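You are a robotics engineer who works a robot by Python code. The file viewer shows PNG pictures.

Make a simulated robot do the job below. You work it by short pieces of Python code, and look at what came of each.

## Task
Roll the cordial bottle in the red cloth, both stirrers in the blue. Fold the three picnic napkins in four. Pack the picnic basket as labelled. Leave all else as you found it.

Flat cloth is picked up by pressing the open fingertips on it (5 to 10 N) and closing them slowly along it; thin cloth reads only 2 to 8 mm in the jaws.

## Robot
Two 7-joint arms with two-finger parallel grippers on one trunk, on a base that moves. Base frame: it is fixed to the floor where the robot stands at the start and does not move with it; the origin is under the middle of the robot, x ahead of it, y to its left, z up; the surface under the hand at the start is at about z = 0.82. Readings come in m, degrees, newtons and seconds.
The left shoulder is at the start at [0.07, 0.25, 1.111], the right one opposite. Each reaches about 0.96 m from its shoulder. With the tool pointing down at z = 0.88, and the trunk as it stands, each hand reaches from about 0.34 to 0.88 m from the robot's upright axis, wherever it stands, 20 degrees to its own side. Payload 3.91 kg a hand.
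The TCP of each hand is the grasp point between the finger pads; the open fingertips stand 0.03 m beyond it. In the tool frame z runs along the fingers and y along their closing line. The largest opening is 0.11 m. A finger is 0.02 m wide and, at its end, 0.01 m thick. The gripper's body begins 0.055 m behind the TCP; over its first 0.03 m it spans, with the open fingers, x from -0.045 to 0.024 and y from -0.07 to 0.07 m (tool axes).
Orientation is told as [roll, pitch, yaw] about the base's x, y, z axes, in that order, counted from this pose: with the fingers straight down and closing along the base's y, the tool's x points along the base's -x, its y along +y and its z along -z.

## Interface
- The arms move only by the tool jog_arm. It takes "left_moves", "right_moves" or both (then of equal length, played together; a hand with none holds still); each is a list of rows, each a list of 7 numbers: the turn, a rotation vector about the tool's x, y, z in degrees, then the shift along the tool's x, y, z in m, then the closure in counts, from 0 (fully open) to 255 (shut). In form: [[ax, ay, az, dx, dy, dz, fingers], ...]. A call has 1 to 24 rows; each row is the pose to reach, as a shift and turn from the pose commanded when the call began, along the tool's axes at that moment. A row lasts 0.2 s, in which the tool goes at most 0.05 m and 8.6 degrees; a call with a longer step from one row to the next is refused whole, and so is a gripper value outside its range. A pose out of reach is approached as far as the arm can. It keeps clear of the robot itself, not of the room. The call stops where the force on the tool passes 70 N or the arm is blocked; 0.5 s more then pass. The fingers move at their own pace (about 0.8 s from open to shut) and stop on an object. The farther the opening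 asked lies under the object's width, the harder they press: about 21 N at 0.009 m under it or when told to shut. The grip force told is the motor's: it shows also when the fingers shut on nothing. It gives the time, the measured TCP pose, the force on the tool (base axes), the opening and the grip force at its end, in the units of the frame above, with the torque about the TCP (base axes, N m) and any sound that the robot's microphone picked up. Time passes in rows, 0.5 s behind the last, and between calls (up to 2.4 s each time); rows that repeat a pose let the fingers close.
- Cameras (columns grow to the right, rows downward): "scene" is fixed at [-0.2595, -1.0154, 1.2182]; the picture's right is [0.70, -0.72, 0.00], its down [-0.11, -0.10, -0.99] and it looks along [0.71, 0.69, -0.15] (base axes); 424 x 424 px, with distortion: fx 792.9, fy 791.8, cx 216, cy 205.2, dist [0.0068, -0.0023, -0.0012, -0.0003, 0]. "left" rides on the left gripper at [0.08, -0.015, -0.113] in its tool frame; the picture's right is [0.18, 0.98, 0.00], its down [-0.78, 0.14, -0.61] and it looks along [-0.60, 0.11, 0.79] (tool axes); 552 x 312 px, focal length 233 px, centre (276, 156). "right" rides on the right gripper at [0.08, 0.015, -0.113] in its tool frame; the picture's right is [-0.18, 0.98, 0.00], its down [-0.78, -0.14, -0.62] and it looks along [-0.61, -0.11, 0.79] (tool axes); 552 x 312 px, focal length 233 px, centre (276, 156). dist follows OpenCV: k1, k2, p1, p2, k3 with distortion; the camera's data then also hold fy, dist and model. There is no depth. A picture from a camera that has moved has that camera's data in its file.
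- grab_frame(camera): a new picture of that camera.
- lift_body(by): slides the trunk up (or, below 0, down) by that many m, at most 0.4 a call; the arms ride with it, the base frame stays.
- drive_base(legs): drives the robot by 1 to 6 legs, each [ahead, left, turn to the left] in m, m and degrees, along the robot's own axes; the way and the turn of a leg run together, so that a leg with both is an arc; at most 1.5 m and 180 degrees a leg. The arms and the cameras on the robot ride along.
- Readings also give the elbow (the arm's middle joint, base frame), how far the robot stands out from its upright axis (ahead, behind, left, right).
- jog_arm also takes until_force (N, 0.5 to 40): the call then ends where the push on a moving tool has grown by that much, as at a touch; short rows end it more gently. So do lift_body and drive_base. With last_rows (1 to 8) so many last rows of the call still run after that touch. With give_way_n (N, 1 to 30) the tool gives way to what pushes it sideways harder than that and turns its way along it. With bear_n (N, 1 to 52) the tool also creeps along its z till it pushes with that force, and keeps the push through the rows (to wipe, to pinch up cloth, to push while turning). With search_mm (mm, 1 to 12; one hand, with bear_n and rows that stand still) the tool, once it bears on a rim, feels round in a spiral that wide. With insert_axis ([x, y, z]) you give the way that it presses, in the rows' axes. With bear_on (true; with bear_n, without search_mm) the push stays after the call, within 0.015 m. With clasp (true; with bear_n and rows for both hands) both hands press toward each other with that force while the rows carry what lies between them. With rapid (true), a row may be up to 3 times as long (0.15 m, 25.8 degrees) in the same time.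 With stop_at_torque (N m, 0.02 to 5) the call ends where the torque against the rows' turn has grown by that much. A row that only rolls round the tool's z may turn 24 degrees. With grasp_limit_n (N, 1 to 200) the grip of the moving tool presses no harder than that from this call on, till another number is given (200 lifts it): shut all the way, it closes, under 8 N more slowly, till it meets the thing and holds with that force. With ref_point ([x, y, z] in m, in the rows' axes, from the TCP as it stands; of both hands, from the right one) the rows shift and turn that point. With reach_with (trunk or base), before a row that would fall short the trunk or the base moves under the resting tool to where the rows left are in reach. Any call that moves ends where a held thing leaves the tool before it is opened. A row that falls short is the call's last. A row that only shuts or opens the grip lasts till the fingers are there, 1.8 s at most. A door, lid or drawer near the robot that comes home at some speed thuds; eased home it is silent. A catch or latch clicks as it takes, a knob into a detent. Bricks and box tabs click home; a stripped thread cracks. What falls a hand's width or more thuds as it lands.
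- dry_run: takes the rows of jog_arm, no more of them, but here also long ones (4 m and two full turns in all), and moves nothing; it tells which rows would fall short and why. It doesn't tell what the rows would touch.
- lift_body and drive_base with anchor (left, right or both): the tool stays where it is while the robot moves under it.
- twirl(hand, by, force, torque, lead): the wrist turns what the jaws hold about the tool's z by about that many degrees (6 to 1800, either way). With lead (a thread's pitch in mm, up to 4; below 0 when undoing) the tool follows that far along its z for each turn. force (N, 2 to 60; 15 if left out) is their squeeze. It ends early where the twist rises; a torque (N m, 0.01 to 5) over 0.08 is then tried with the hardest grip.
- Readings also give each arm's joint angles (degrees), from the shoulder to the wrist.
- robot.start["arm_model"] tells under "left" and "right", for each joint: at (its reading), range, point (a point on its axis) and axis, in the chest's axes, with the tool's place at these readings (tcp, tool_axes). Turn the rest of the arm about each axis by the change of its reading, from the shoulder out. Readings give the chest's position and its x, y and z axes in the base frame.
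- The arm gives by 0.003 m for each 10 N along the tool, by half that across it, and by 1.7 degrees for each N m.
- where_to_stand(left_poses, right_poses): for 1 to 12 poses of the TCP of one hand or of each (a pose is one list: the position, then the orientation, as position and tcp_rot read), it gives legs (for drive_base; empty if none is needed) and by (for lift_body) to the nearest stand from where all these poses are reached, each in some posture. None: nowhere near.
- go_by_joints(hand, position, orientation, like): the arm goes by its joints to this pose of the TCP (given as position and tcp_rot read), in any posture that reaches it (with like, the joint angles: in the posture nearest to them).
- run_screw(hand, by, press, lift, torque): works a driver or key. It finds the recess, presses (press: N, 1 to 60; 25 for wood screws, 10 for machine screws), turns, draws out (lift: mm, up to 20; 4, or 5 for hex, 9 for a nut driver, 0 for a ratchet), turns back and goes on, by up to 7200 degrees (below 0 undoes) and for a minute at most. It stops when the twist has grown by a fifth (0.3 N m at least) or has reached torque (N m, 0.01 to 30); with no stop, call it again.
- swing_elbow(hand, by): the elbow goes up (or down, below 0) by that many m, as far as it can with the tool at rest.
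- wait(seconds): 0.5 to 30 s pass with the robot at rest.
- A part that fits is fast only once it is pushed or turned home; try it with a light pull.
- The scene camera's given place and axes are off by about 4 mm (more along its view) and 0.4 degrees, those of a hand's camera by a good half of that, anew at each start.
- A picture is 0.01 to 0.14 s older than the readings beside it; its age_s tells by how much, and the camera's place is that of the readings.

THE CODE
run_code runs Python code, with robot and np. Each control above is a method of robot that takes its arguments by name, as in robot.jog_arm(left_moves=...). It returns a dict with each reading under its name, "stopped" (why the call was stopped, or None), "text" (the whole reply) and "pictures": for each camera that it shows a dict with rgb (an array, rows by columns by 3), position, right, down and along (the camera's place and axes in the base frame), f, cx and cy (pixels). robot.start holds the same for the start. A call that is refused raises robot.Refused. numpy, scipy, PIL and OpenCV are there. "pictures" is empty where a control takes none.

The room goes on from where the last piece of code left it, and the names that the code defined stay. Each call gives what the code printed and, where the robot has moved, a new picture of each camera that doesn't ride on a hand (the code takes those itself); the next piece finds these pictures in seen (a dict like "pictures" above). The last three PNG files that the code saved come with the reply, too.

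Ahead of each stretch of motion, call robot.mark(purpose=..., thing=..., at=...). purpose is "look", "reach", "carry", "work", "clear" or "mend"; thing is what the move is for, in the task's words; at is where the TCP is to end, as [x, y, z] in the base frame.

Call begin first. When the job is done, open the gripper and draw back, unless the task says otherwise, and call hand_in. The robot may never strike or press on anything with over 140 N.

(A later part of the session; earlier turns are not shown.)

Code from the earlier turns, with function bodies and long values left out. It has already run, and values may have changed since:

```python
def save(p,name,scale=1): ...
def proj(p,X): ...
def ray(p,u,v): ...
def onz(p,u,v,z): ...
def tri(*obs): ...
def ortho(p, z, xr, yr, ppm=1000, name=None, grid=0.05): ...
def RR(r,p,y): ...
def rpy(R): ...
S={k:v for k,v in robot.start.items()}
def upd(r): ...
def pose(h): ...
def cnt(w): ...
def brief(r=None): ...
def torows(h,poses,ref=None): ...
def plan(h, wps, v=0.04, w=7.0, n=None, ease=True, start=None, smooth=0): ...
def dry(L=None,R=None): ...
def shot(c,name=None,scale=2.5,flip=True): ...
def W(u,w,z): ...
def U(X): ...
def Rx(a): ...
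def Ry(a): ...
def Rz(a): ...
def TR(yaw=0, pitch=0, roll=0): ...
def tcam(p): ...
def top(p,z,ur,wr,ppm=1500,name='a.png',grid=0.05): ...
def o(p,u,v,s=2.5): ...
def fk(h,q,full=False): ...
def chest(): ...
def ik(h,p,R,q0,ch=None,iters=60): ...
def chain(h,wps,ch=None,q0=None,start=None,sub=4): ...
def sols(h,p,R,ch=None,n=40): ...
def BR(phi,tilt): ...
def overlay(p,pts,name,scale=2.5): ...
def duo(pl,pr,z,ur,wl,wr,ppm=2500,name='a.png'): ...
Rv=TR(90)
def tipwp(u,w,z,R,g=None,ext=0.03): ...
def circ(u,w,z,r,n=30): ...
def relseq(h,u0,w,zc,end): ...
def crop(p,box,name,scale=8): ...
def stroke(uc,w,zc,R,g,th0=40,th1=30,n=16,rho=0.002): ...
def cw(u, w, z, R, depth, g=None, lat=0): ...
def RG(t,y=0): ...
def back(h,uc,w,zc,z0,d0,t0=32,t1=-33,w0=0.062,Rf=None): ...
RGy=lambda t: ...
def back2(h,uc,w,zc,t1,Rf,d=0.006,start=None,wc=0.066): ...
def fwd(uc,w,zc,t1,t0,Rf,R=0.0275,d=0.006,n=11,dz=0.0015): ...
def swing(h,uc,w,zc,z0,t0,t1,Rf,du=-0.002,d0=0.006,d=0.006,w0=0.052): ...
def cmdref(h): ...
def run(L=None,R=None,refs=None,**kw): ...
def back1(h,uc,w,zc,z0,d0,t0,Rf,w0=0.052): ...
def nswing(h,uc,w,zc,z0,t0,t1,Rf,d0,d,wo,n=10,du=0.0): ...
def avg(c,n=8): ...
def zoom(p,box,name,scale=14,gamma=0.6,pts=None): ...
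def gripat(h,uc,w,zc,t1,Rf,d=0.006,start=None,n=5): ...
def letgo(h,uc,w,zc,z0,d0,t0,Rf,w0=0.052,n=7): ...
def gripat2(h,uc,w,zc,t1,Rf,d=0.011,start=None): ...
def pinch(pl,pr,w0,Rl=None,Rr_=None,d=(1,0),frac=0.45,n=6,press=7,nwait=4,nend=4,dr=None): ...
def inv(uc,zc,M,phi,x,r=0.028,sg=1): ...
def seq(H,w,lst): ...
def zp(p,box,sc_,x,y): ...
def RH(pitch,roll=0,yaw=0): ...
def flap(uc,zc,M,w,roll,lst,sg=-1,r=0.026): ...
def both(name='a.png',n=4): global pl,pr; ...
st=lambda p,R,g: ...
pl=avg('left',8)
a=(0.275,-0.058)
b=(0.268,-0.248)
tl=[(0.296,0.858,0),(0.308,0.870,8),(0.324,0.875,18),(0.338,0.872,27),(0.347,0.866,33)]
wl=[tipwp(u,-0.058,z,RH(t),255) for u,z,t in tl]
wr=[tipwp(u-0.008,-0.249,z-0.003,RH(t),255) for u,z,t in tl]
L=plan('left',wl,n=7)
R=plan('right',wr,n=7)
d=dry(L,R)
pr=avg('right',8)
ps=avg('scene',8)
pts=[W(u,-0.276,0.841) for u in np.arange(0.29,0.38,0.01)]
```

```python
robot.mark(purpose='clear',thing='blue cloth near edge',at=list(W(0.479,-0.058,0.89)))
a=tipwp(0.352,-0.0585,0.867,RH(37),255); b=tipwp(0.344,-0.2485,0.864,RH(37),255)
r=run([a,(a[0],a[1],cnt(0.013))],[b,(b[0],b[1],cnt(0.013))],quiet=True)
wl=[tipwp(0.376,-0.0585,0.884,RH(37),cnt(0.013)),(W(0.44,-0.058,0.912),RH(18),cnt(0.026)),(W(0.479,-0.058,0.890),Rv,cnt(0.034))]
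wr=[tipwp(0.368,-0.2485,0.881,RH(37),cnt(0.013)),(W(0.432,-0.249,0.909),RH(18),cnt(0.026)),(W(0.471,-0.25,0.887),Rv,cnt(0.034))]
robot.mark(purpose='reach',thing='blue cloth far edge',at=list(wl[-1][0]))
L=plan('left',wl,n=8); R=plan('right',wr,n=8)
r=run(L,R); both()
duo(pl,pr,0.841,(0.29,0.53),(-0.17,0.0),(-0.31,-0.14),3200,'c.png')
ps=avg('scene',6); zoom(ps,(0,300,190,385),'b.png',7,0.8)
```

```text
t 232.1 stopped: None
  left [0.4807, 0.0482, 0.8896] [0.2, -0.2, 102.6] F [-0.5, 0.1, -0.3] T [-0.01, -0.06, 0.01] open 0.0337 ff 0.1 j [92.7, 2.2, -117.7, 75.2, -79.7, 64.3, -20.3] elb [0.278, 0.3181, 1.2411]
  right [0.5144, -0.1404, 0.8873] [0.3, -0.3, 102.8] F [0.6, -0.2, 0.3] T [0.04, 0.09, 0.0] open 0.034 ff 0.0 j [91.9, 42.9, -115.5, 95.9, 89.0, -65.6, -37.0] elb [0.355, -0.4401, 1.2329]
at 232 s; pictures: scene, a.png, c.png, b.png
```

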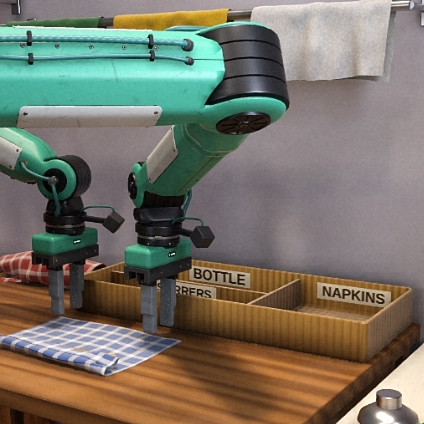

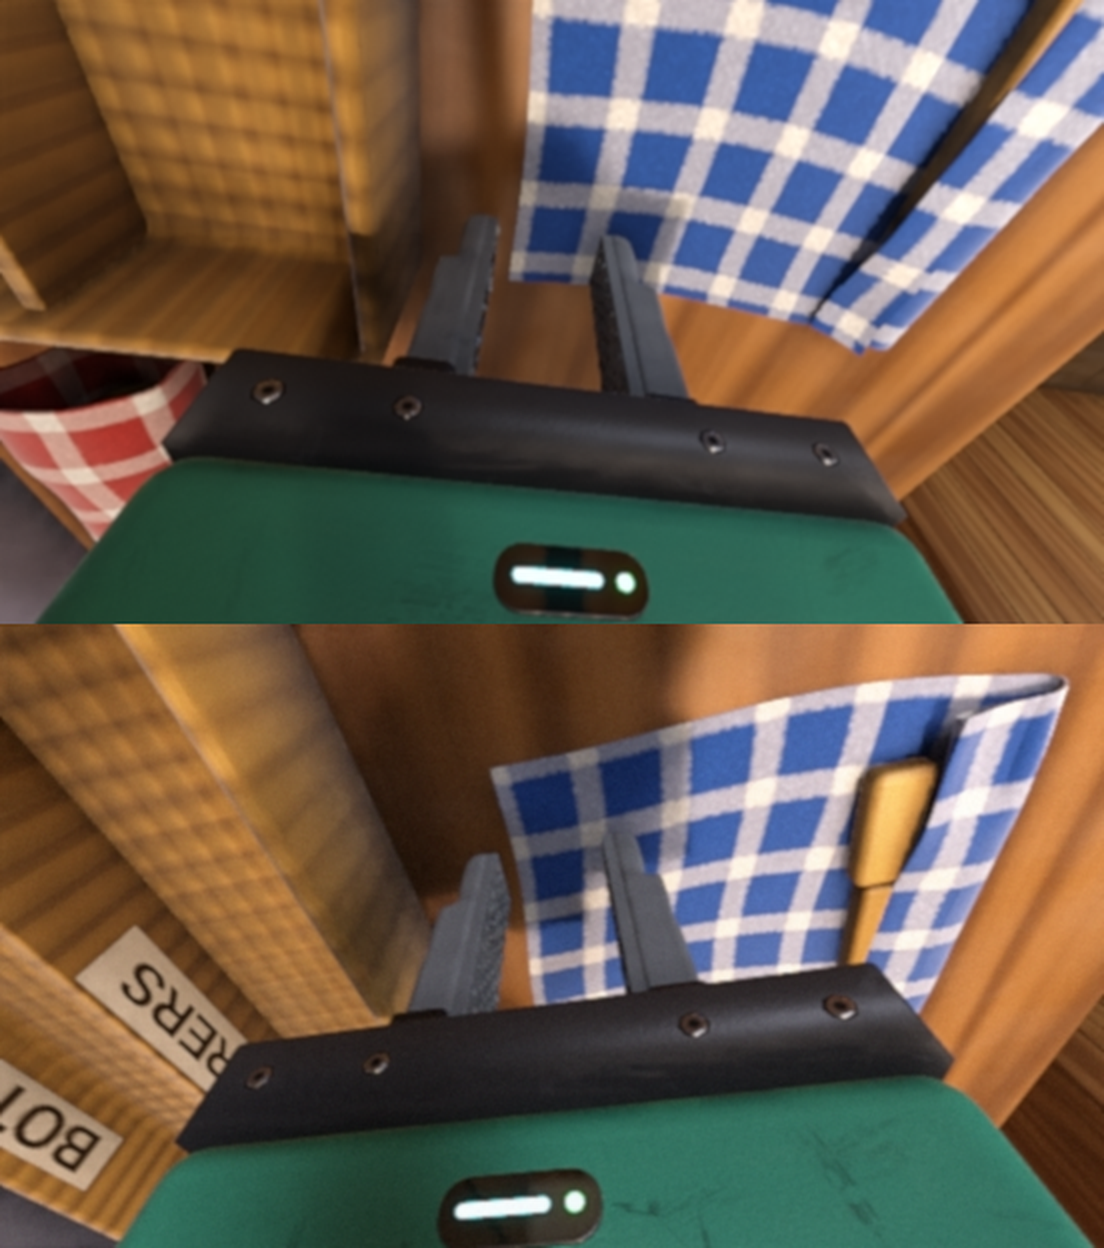

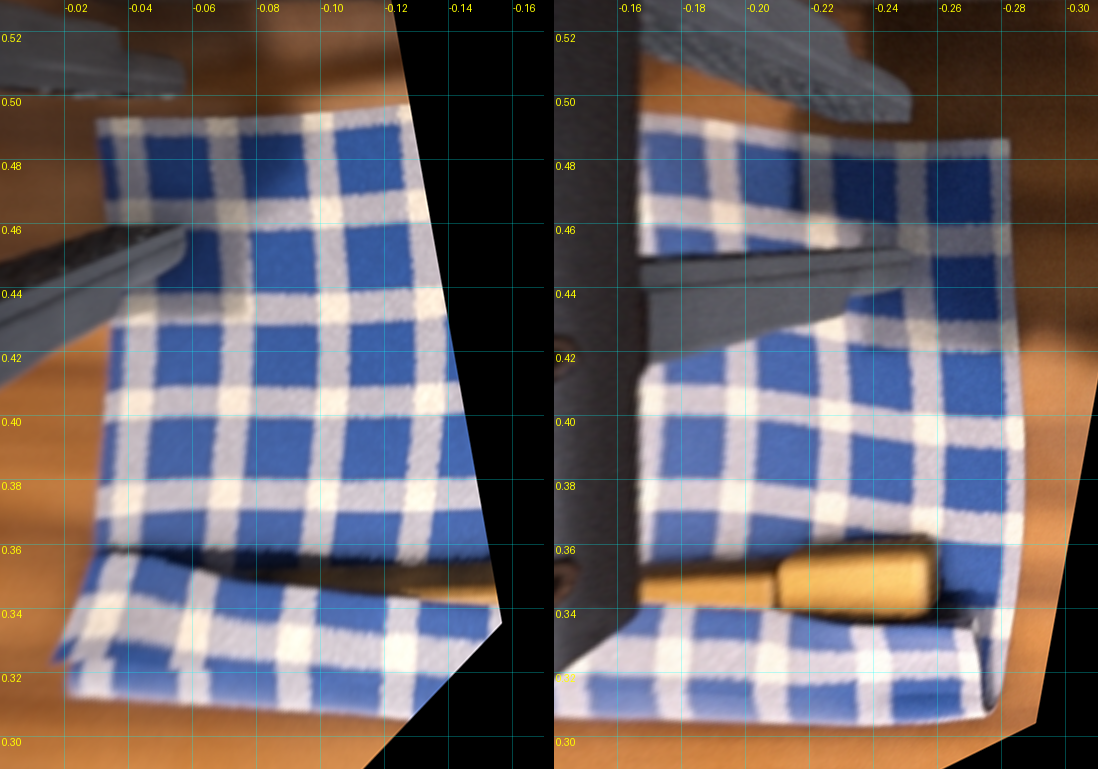

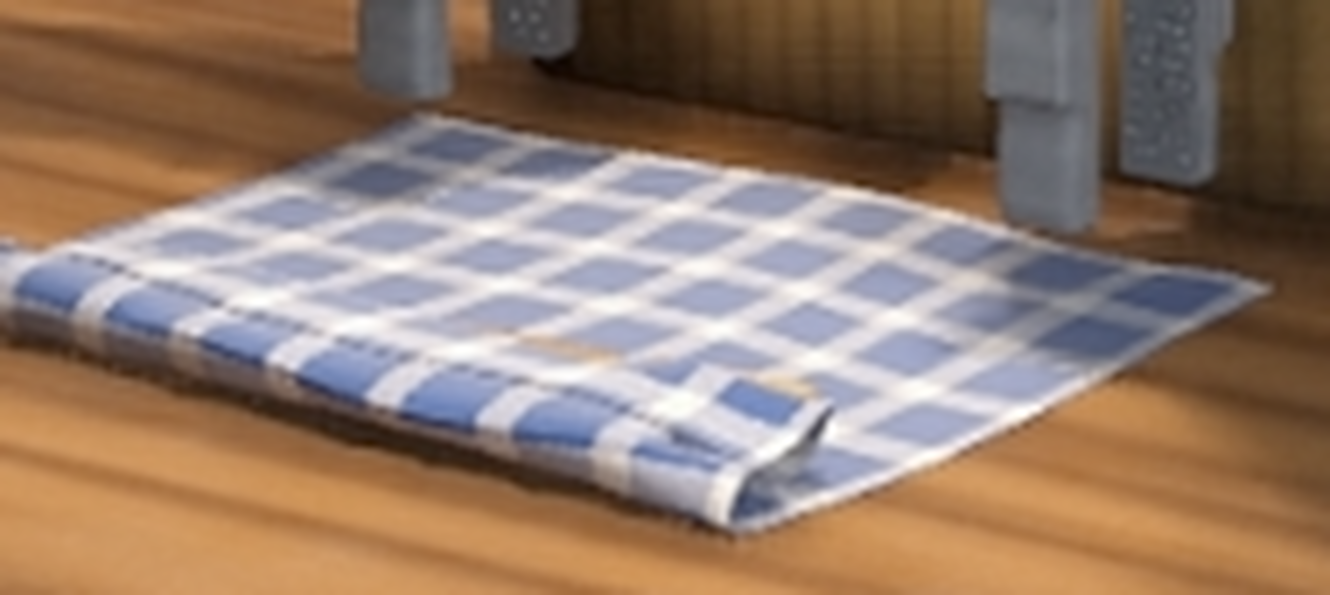

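```python
robot.mark(purpose='reach',thing='blue cloth far edge',at=list(W(0.455,-0.06,0.873)))
a=(0.471,-0.061); b=(0.465,-0.253)
r=run([(W(*a,0.880),Rv,cnt(0.034)),(W(*a,0.874),Rv,cnt(0.034))],[(W(*b,0.877),Rv,cnt(0.034)),(W(*b,0.8705),Rv,cnt(0.034))],quiet=True)
r=pinch((*a,0.873),(*b,0.8695),0.034,d=(-1,0),nwait=3)
both()
def arcw(uh,z0,h,l,w,uend,zend,tend):
    out=[]
    for a_,t in[(20,0),(50,0),(80,0)]:
        out.append(tipwp(uh+0.97*l*np.cos(np.radians(a_)),w,z0+0.97*l*np.sin(np.radians(a_)),RH(t),255))
    for a_,t in[(112,0.25),(140,0.55),(165,0.85)]:
        out.append(tipwp(uh+0.97*(l-h)*np.cos(np.radians(a_)),w,z0+h+0.97*(l-h)*np.sin(np.radians(a_)),RH(t*tend),255))
    return out+[tipwp(uend,w,zend,RH(tend),255)]
wl=arcw(0.353,0.843,0.017,0.101,-0.060,0.274,0.855,-25); wr=arcw(0.359,0.840,0.017,0.089,-0.252,0.290,0.852,-22)
L=plan('left',wl,n=11); R=plan('right',wr,n=11)
pe=wl[-1]; L2=L+[(pe[0]-0.03*pe[1][:,2],pe[1],200)]; pe=wr[-1]; R2=R+[(pe[0]-0.03*pe[1][:,2],pe[1],200)]
d=dry(L2,R2)
```

```text
t 235.8 stopped: None
  left [0.4586, 0.0402, 0.8732] [-0.2, 0.3, 103.1] F [1.5, -0.5, 5.8] T [0.07, -0.06, 0.0] open 0.002 ff 21.9 j [92.2, 2.0, -119.6, 78.8, -81.6, 61.2, -15.7] elb [0.278, 0.3169, 1.2389]
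  right [0.4948, -0.1477, 0.8688] [-0.5, 0.0, 102.7] F [2.0, 1.7, 6.3] T [0.08, 0.09, 0.02] open 0.0023 ff 5.2 j [90.2, 44.4, -116.5, 99.1, 84.9, -63.7, -33.7] elb [0.35, -0.45, 1.2251]
every row is in reach
at 236 s; pictures: scene, a.png
```

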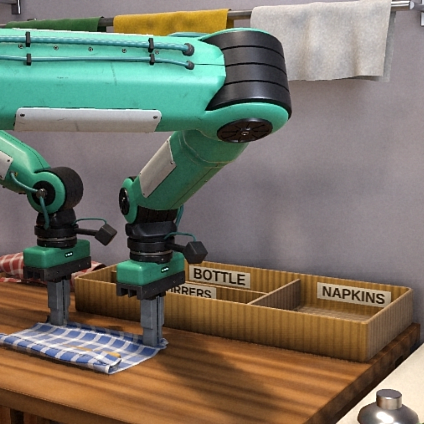

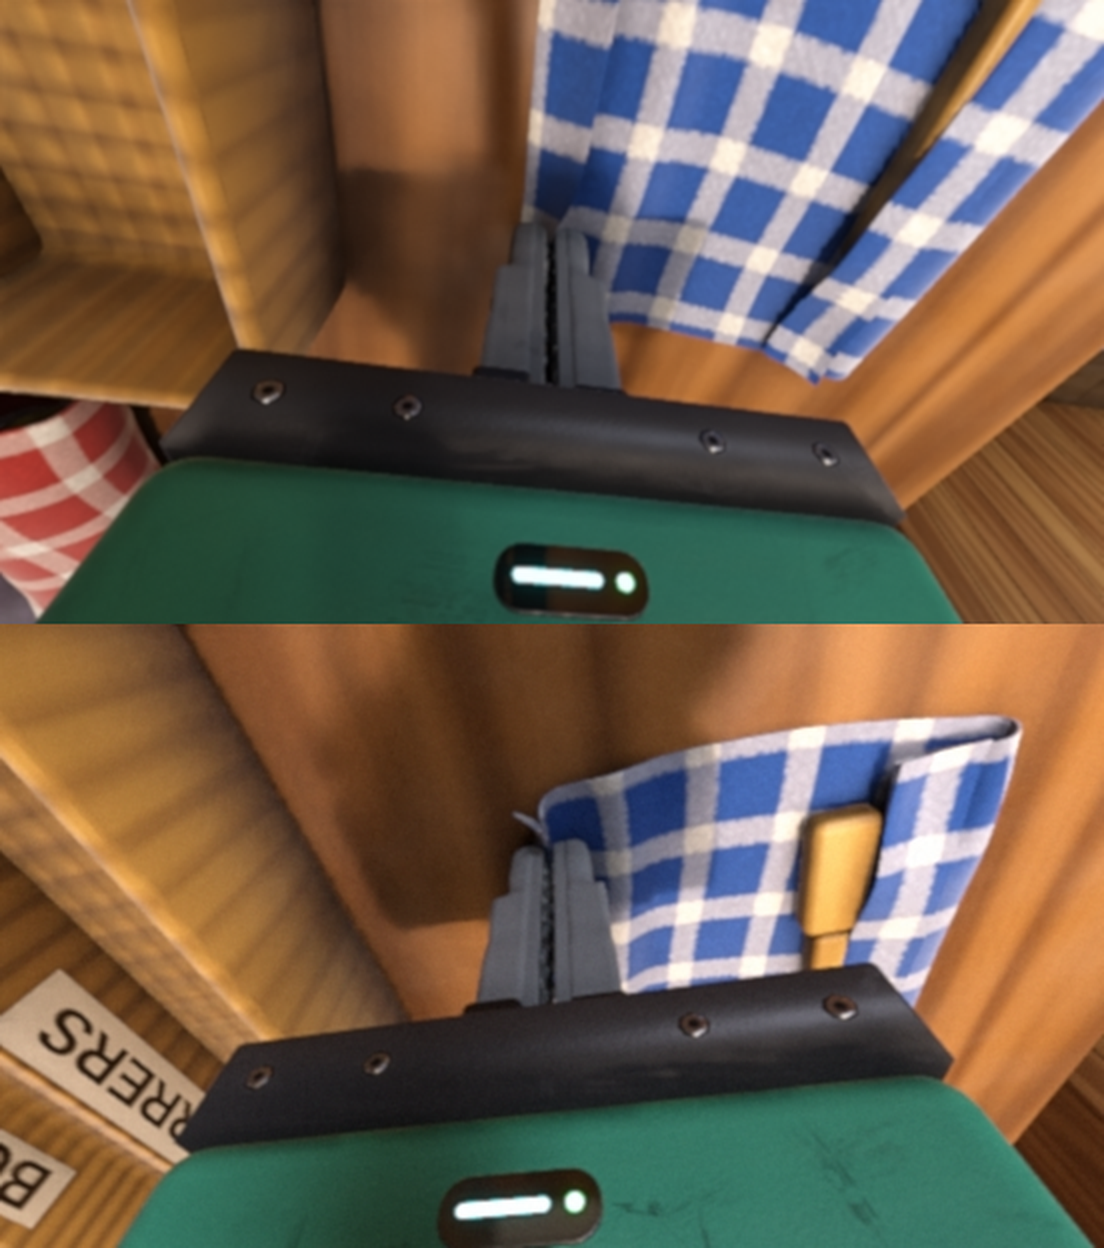

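```python
robot.mark(purpose='work',thing='blue cloth round the stirrers',at=list(wl[-1][0]))
r=run(L,R); both()
ps=avg('scene',6); zoom(ps,(0,300,190,395),'b.png',7,0.8)
```

```text
t 238.5 stopped: None
  left [0.2665, -0.0007, 0.8819] [-25.0, 0.3, 102.4] F [0.9, -3.7, -0.6] T [-0.07, -0.06, -0.04] open 0.002 ff 20.8 j [100.8, -7.8, -128.0, 119.2, -122.6, 67.4, 48.3] elb [0.2831, 0.2499, 1.2941]
  right [0.3256, -0.1843, 0.8804] [-21.7, -0.3, 102.5] F [-0.2, 2.9, 0.2] T [0.19, 0.18, 0.07] open 0.0023 ff 5.0 j [86.0, 60.0, -123.3, 138.3, 36.0, -67.9, 4.2] elb [0.282, -0.538, 1.206]
at 238 s; pictures: scene, a.png, b.png
```

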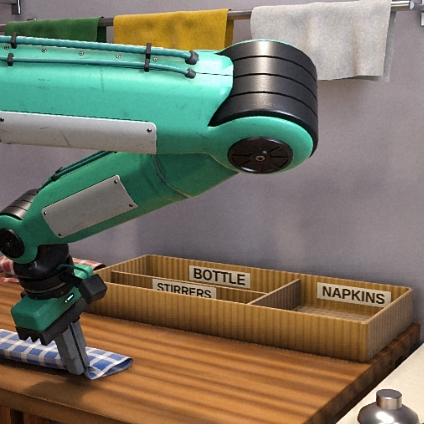

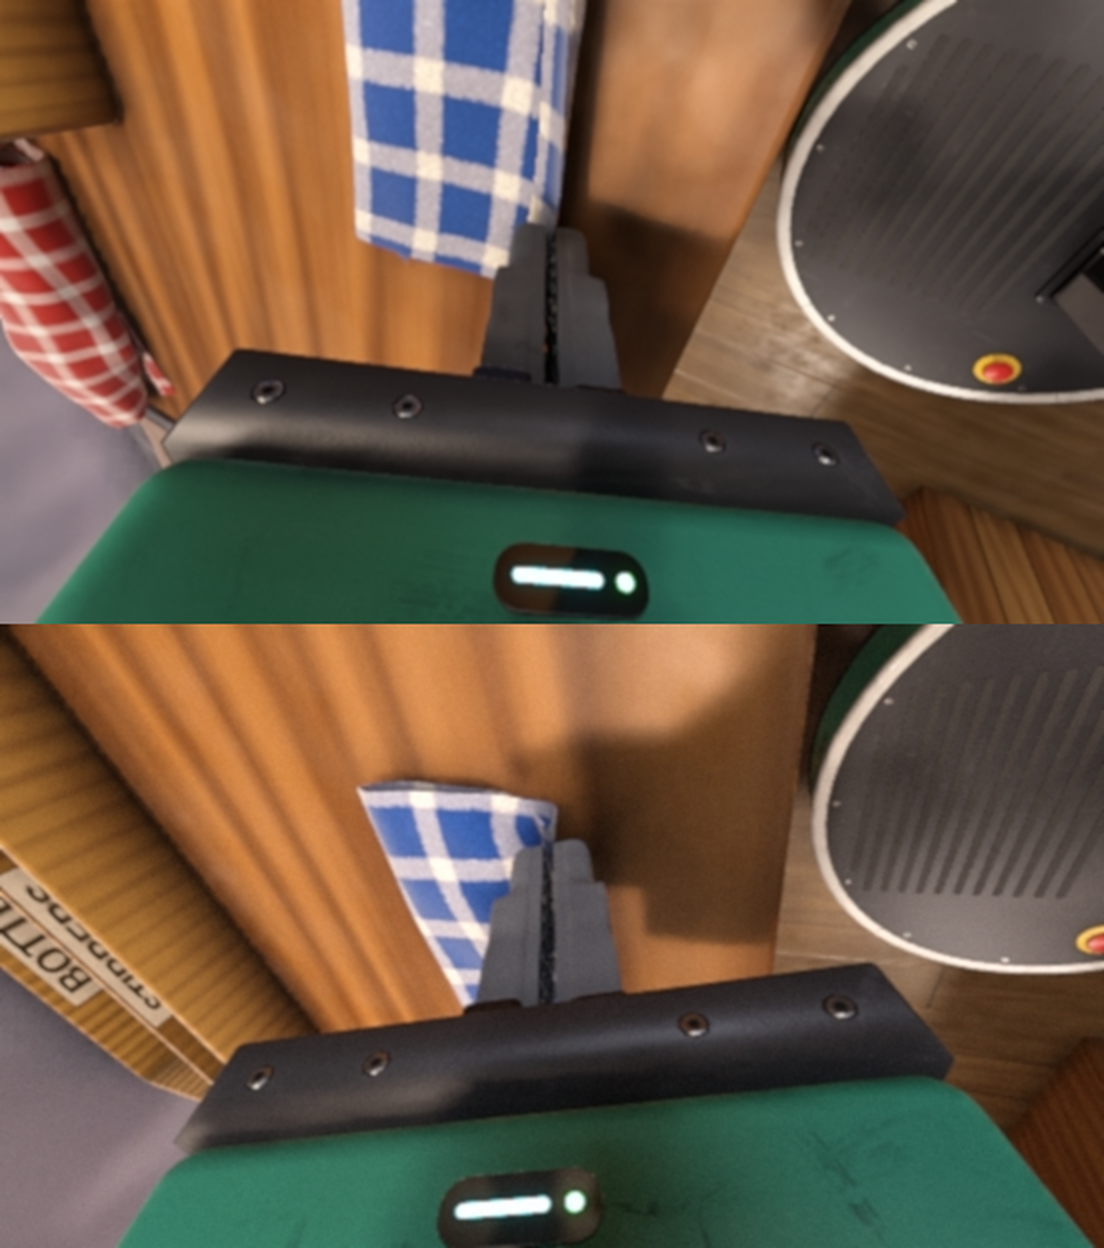

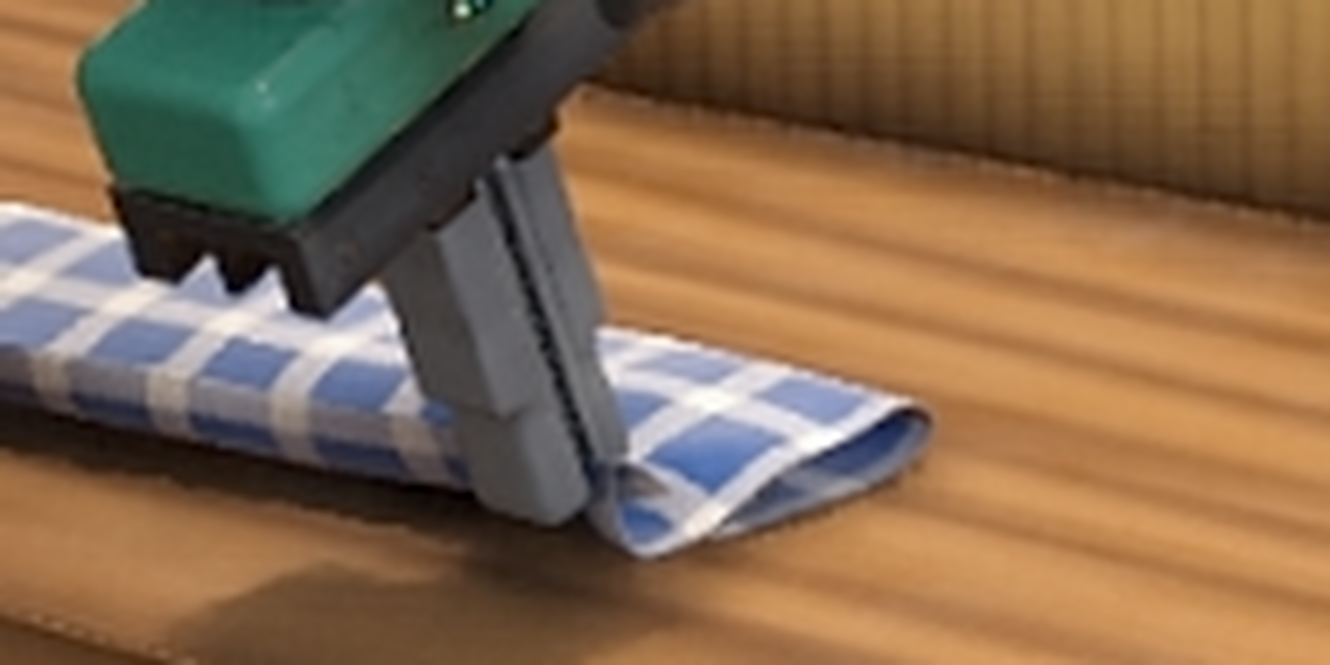

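```python
pl=avg('left',6); pr=avg('right',6)
duo(pl,pr,0.852,(0.24,0.42),(-0.17,0.0),(-0.31,-0.14),3200,'c.png')
```

```text
at 238 s; pictures: c.png
```

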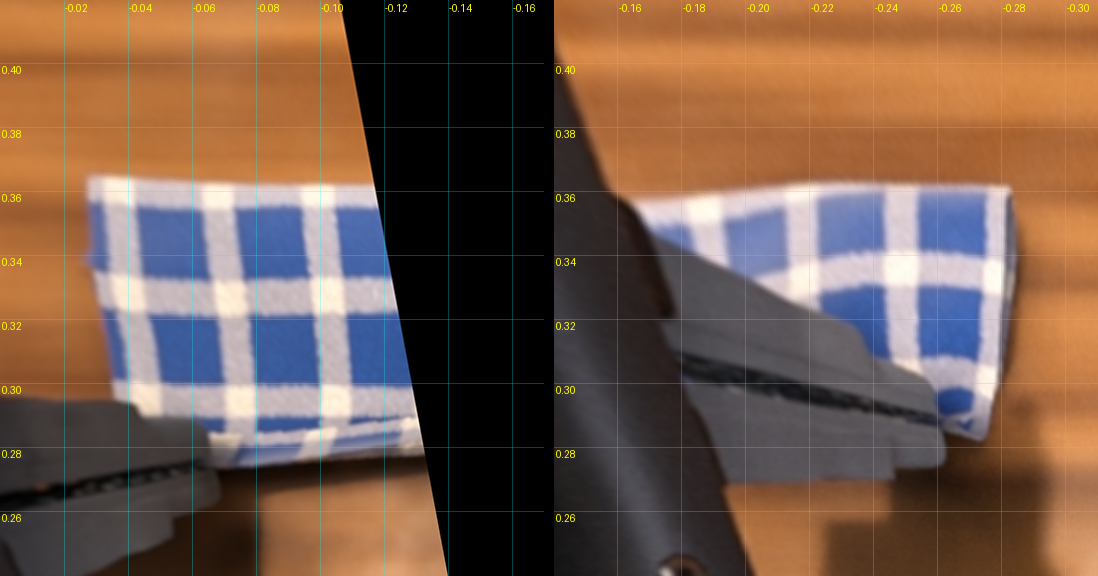

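```python
robot.mark(purpose='clear',thing='blue cloth far edge',at=list(W(0.30,-0.40,0.95)))
pL,RLc=pose('left'); pR,RRc=pose('right')
r=run([(pL,RLc,cnt(0.013))],[(pR,RRc,cnt(0.013))],quiet=True)
pre=(W(0.335,-0.16,0.915),Rv,cnt(0.066))
wl=[(pL-0.022*RLc[:,2]+W(-0.006,0,0),RLc,cnt(0.013)),(W(0.27,-0.085,0.93),RH(-15),cnt(0.03)),pre]
wr=[(pR-0.022*RRc[:,2]+W(-0.003,0,0),RH(-19),cnt(0.013)),(W(0.285,-0.30,0.935),RH(-8),cnt(0.025)),(W(0.33,-0.385,0.95),Rv,cnt(0.035))]
L=plan('left',wl,n=8); R=plan('right',wr,n=8)
print([round(float(U(a[0])[1]-U(b[0])[1]),3) for a,b in zip(L,R)])
d=dry(L,R)
if 'every row' in d['text']:
    robot.mark(purpose='reach',thing='blue roll with the stirrers',at=list(pre[0]))
    r=run(L,R); both()
    duo(pl,pr,0.852,(0.24,0.40),(-0.23,-0.02),(-0.31,-0.18),3200,'c.png')
    ps=avg('scene',6); zoom(ps,(0,300,190,395),'b.png',7,0.8)
```

```text
[0.192, 0.199, 0.208, 0.214, 0.218, 0.221, 0.224, 0.225]
every row is in reach
t 246.5 stopped: None
  left [0.3622, -0.0823, 0.9147] [-0.3, -0.2, 102.7] F [-0.2, 0.2, -0.1] T [-0.02, -0.03, 0.0] open 0.0663 ff 0.0 j [95.8, -8.0, -114.7, 88.9, -83.6, 64.8, 4.1] elb [0.2859, 0.247, 1.263]
  right [0.4074, -0.3026, 0.9493] [0.3, -0.2, 103.0] F [0.6, -0.3, 0.1] T [0.05, 0.09, 0.01] open 0.0353 ff 0.1 j [104.5, 73.4, -121.6, 120.6, 84.5, -72.7, -43.2] elb [0.2087, -0.5962, 1.2538]
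at 247 s; pictures: scene, a.png, c.png, b.png
```

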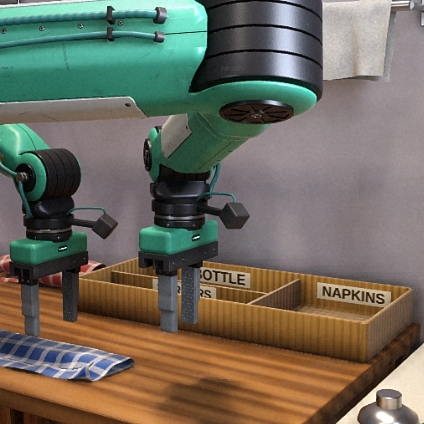

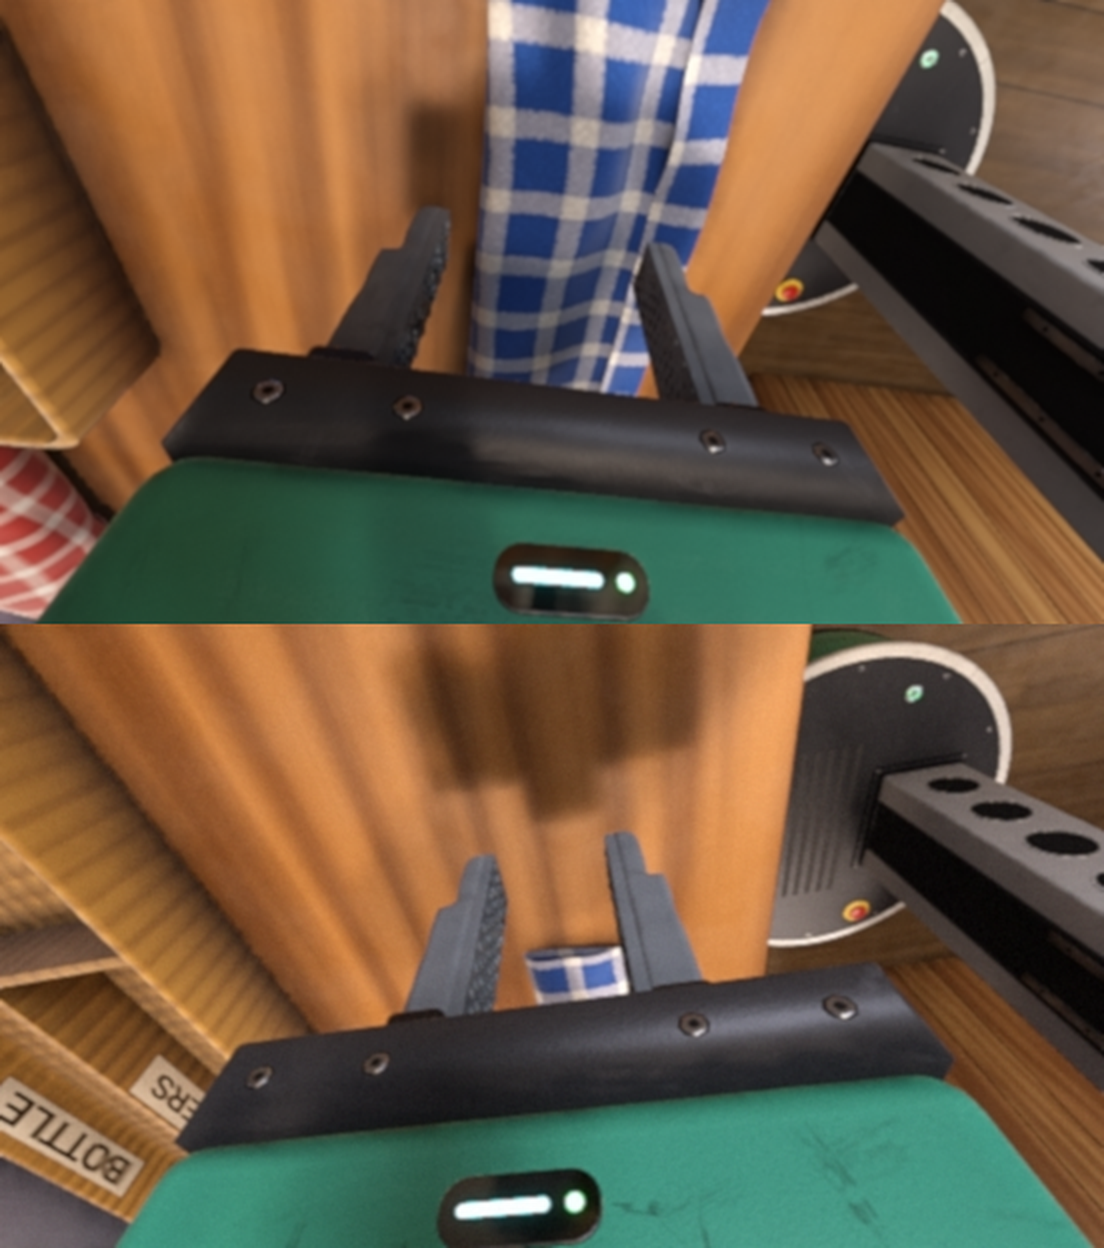

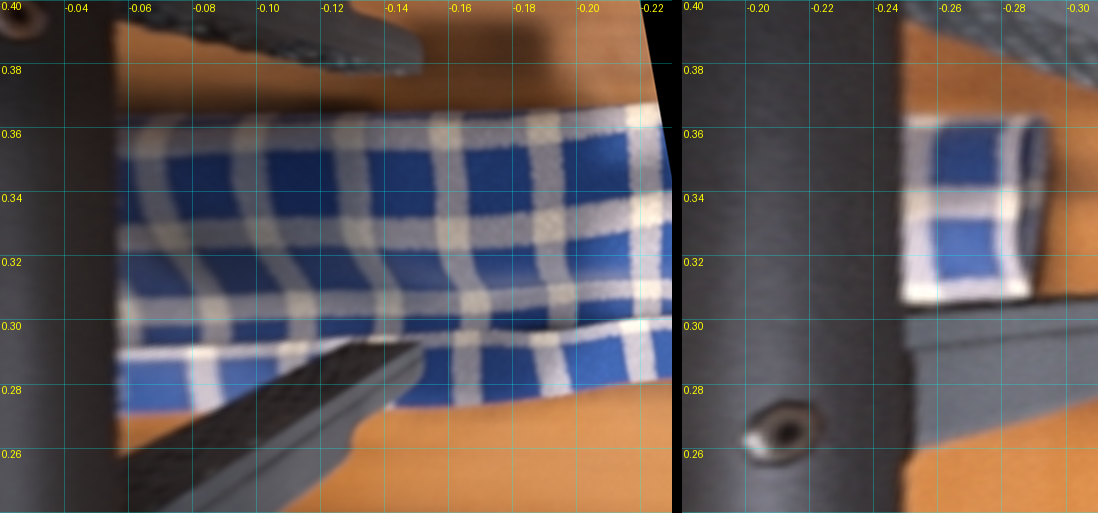

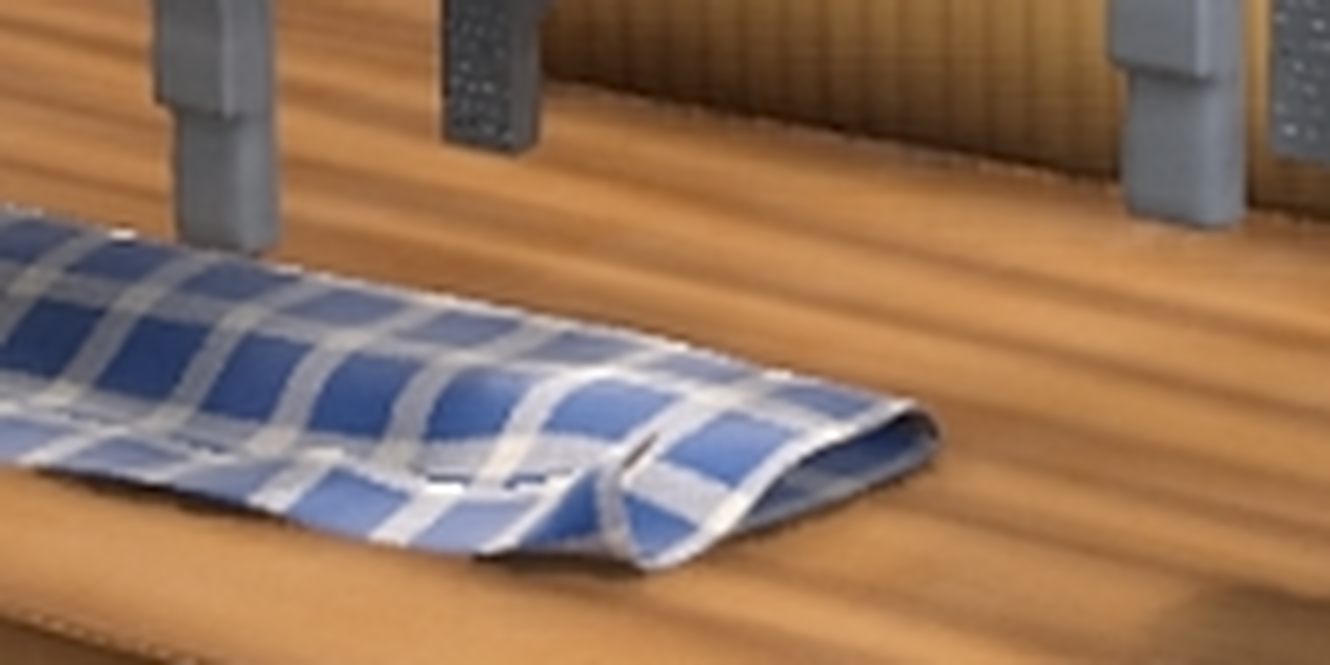

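```python
g1=tipwp(0.338,-0.158,0.8462,RH(0,0,0),cnt(0.060))
robot.mark(purpose='reach',thing='blue roll with the stirrers',at=list(g1[0]))
L=plan('left',[g1],n=4)+[(g1[0],g1[1],255)]
r=run(L,None,grasp_limit_n=12)
both()
```

```text
t 249.5 stopped: None
  left [0.3648, -0.0791, 0.8769] [0.1, 0.1, 102.6] F [1.8, 0.9, 2.1] T [0.0, -0.04, 0.02] open 0.0307 ff 11.4 j [92.1, -8.5, -117.2, 86.6, -86.0, 62.5, 3.2] elb [0.288, 0.2449, 1.237]
  right [0.4071, -0.3025, 0.9494] [0.3, -0.2, 103.0] F [0.6, -0.3, 0.1] T [0.04, 0.09, 0.01] open 0.0353 ff 0.2 j [104.5, 73.4, -121.6, 120.6, 84.5, -72.7, -43.2] elb [0.2087, -0.5962, 1.2538]
at 250 s; pictures: scene, a.png
```

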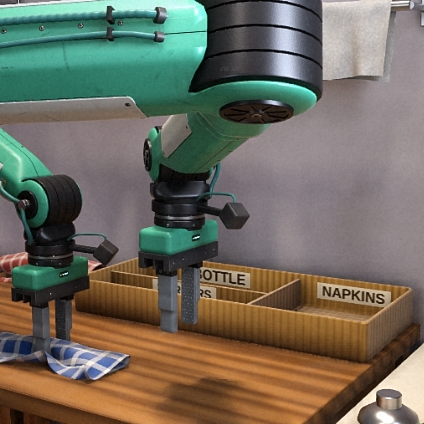

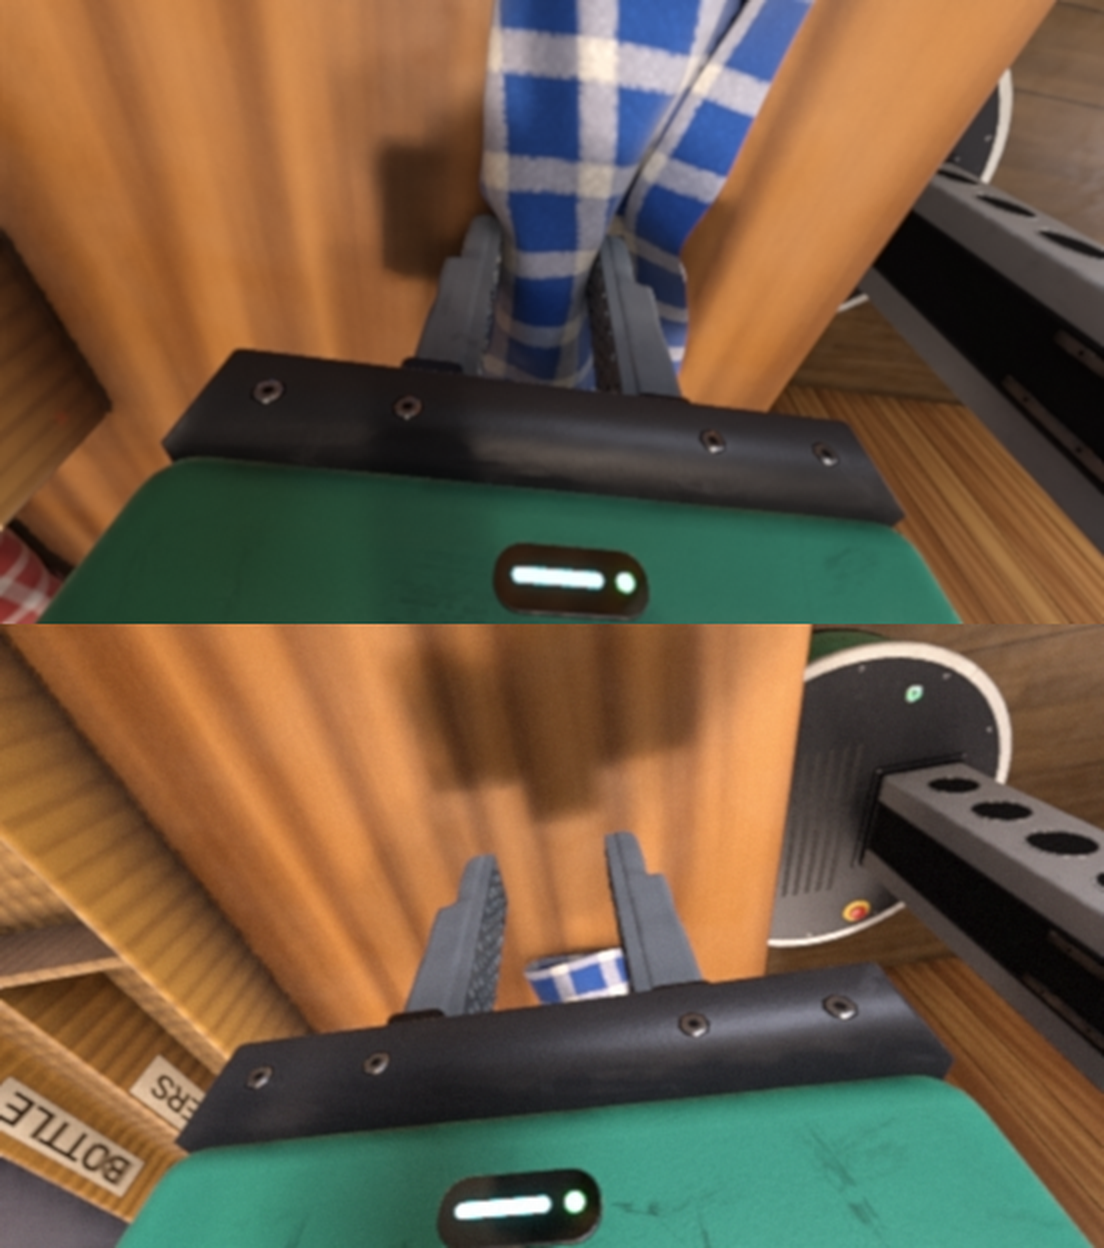

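```python
robot.mark(purpose='work',thing='blue roll: tuck its tail under',at=list(W(0.55,0.14,0.876)))
L=plan('left',[tipwp(0.345,-0.15,0.875,RH(-6),255),tipwp(0.44,-0.07,0.912,RH(-35),255)],n=7)
r=run(L,None)
ps=avg('scene',8); zoom(ps,(0,230,190,350),'b.png',7,0.8); both()
```

```text
t 251.8 stopped: stopped in row 4 (left hand): the held thing left the tool; the commanded pose is now the measured one
  left [0.3868, -0.0379, 0.9157] [-16.0, 0.2, 103.0] F [0.2, -0.2, -0.2] T [0.02, 0.03, -0.01] open 0.0 ff 14.3 j [101.0, -5.7, -120.8, 97.1, -100.0, 60.6, 17.1] elb [0.281, 0.263, 1.297]
  right [0.4074, -0.3026, 0.9493] [0.3, -0.2, 103.0] F [0.6, -0.4, 0.2] T [0.07, 0.08, 0.0] open 0.0353 ff 0.2 j [104.5, 73.4, -121.6, 120.6, 84.5, -72.7, -43.2] elb [0.2087, -0.5962, 1.2538]
at 252 s; pictures: scene, b.png, a.png
```

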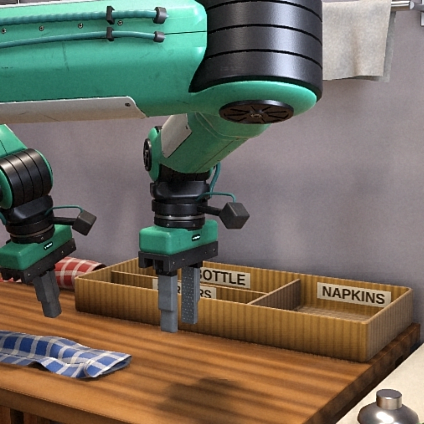

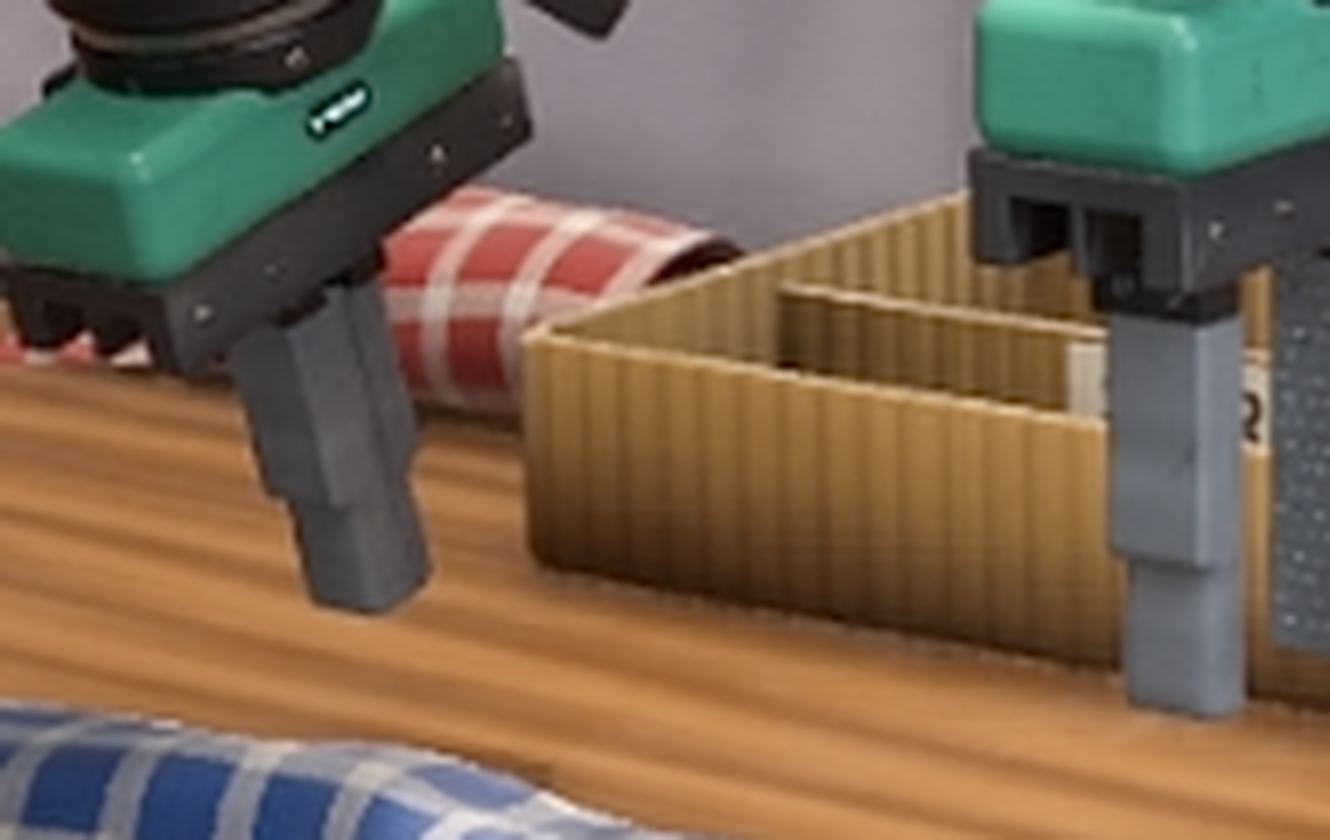

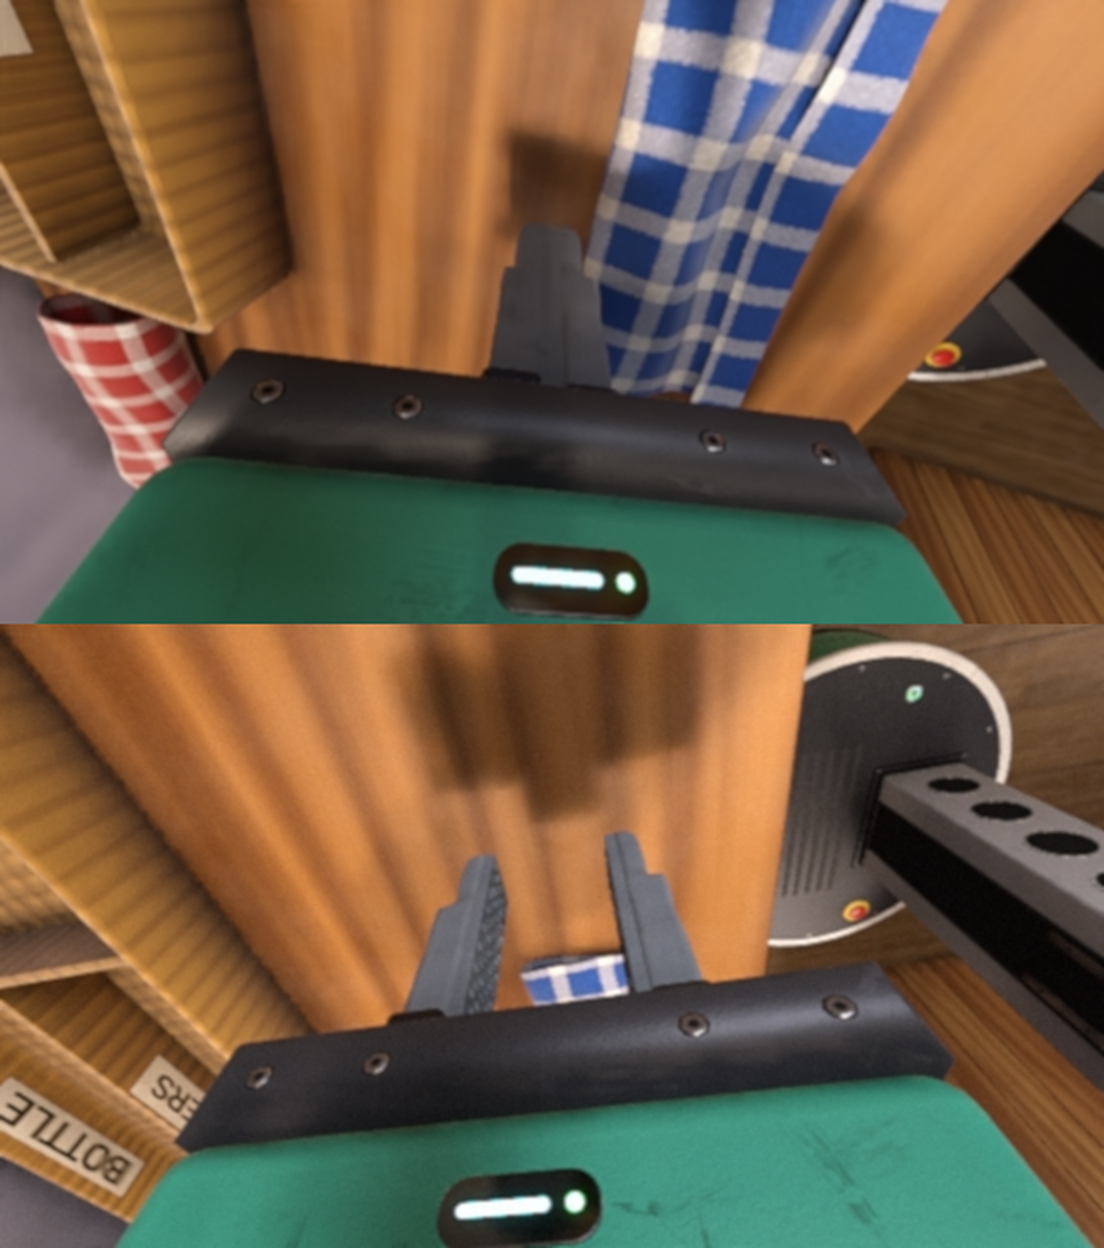

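```python
pl=avg('left',8); ps=avg('scene',8)
top(pl,0.850,(0.25,0.41),(-0.24,0.0),4500,'a.png',0.02)
zoom(ps,(0,310,160,395),'b.png',8,0.8)
print(U(np.array(pl['position'])), U(pose('left')[0]))
```

```text
[ 0.3527 -0.2033  1.0282] [ 0.369  -0.122   0.9157]
at 252 s; pictures: a.png, b.png
```

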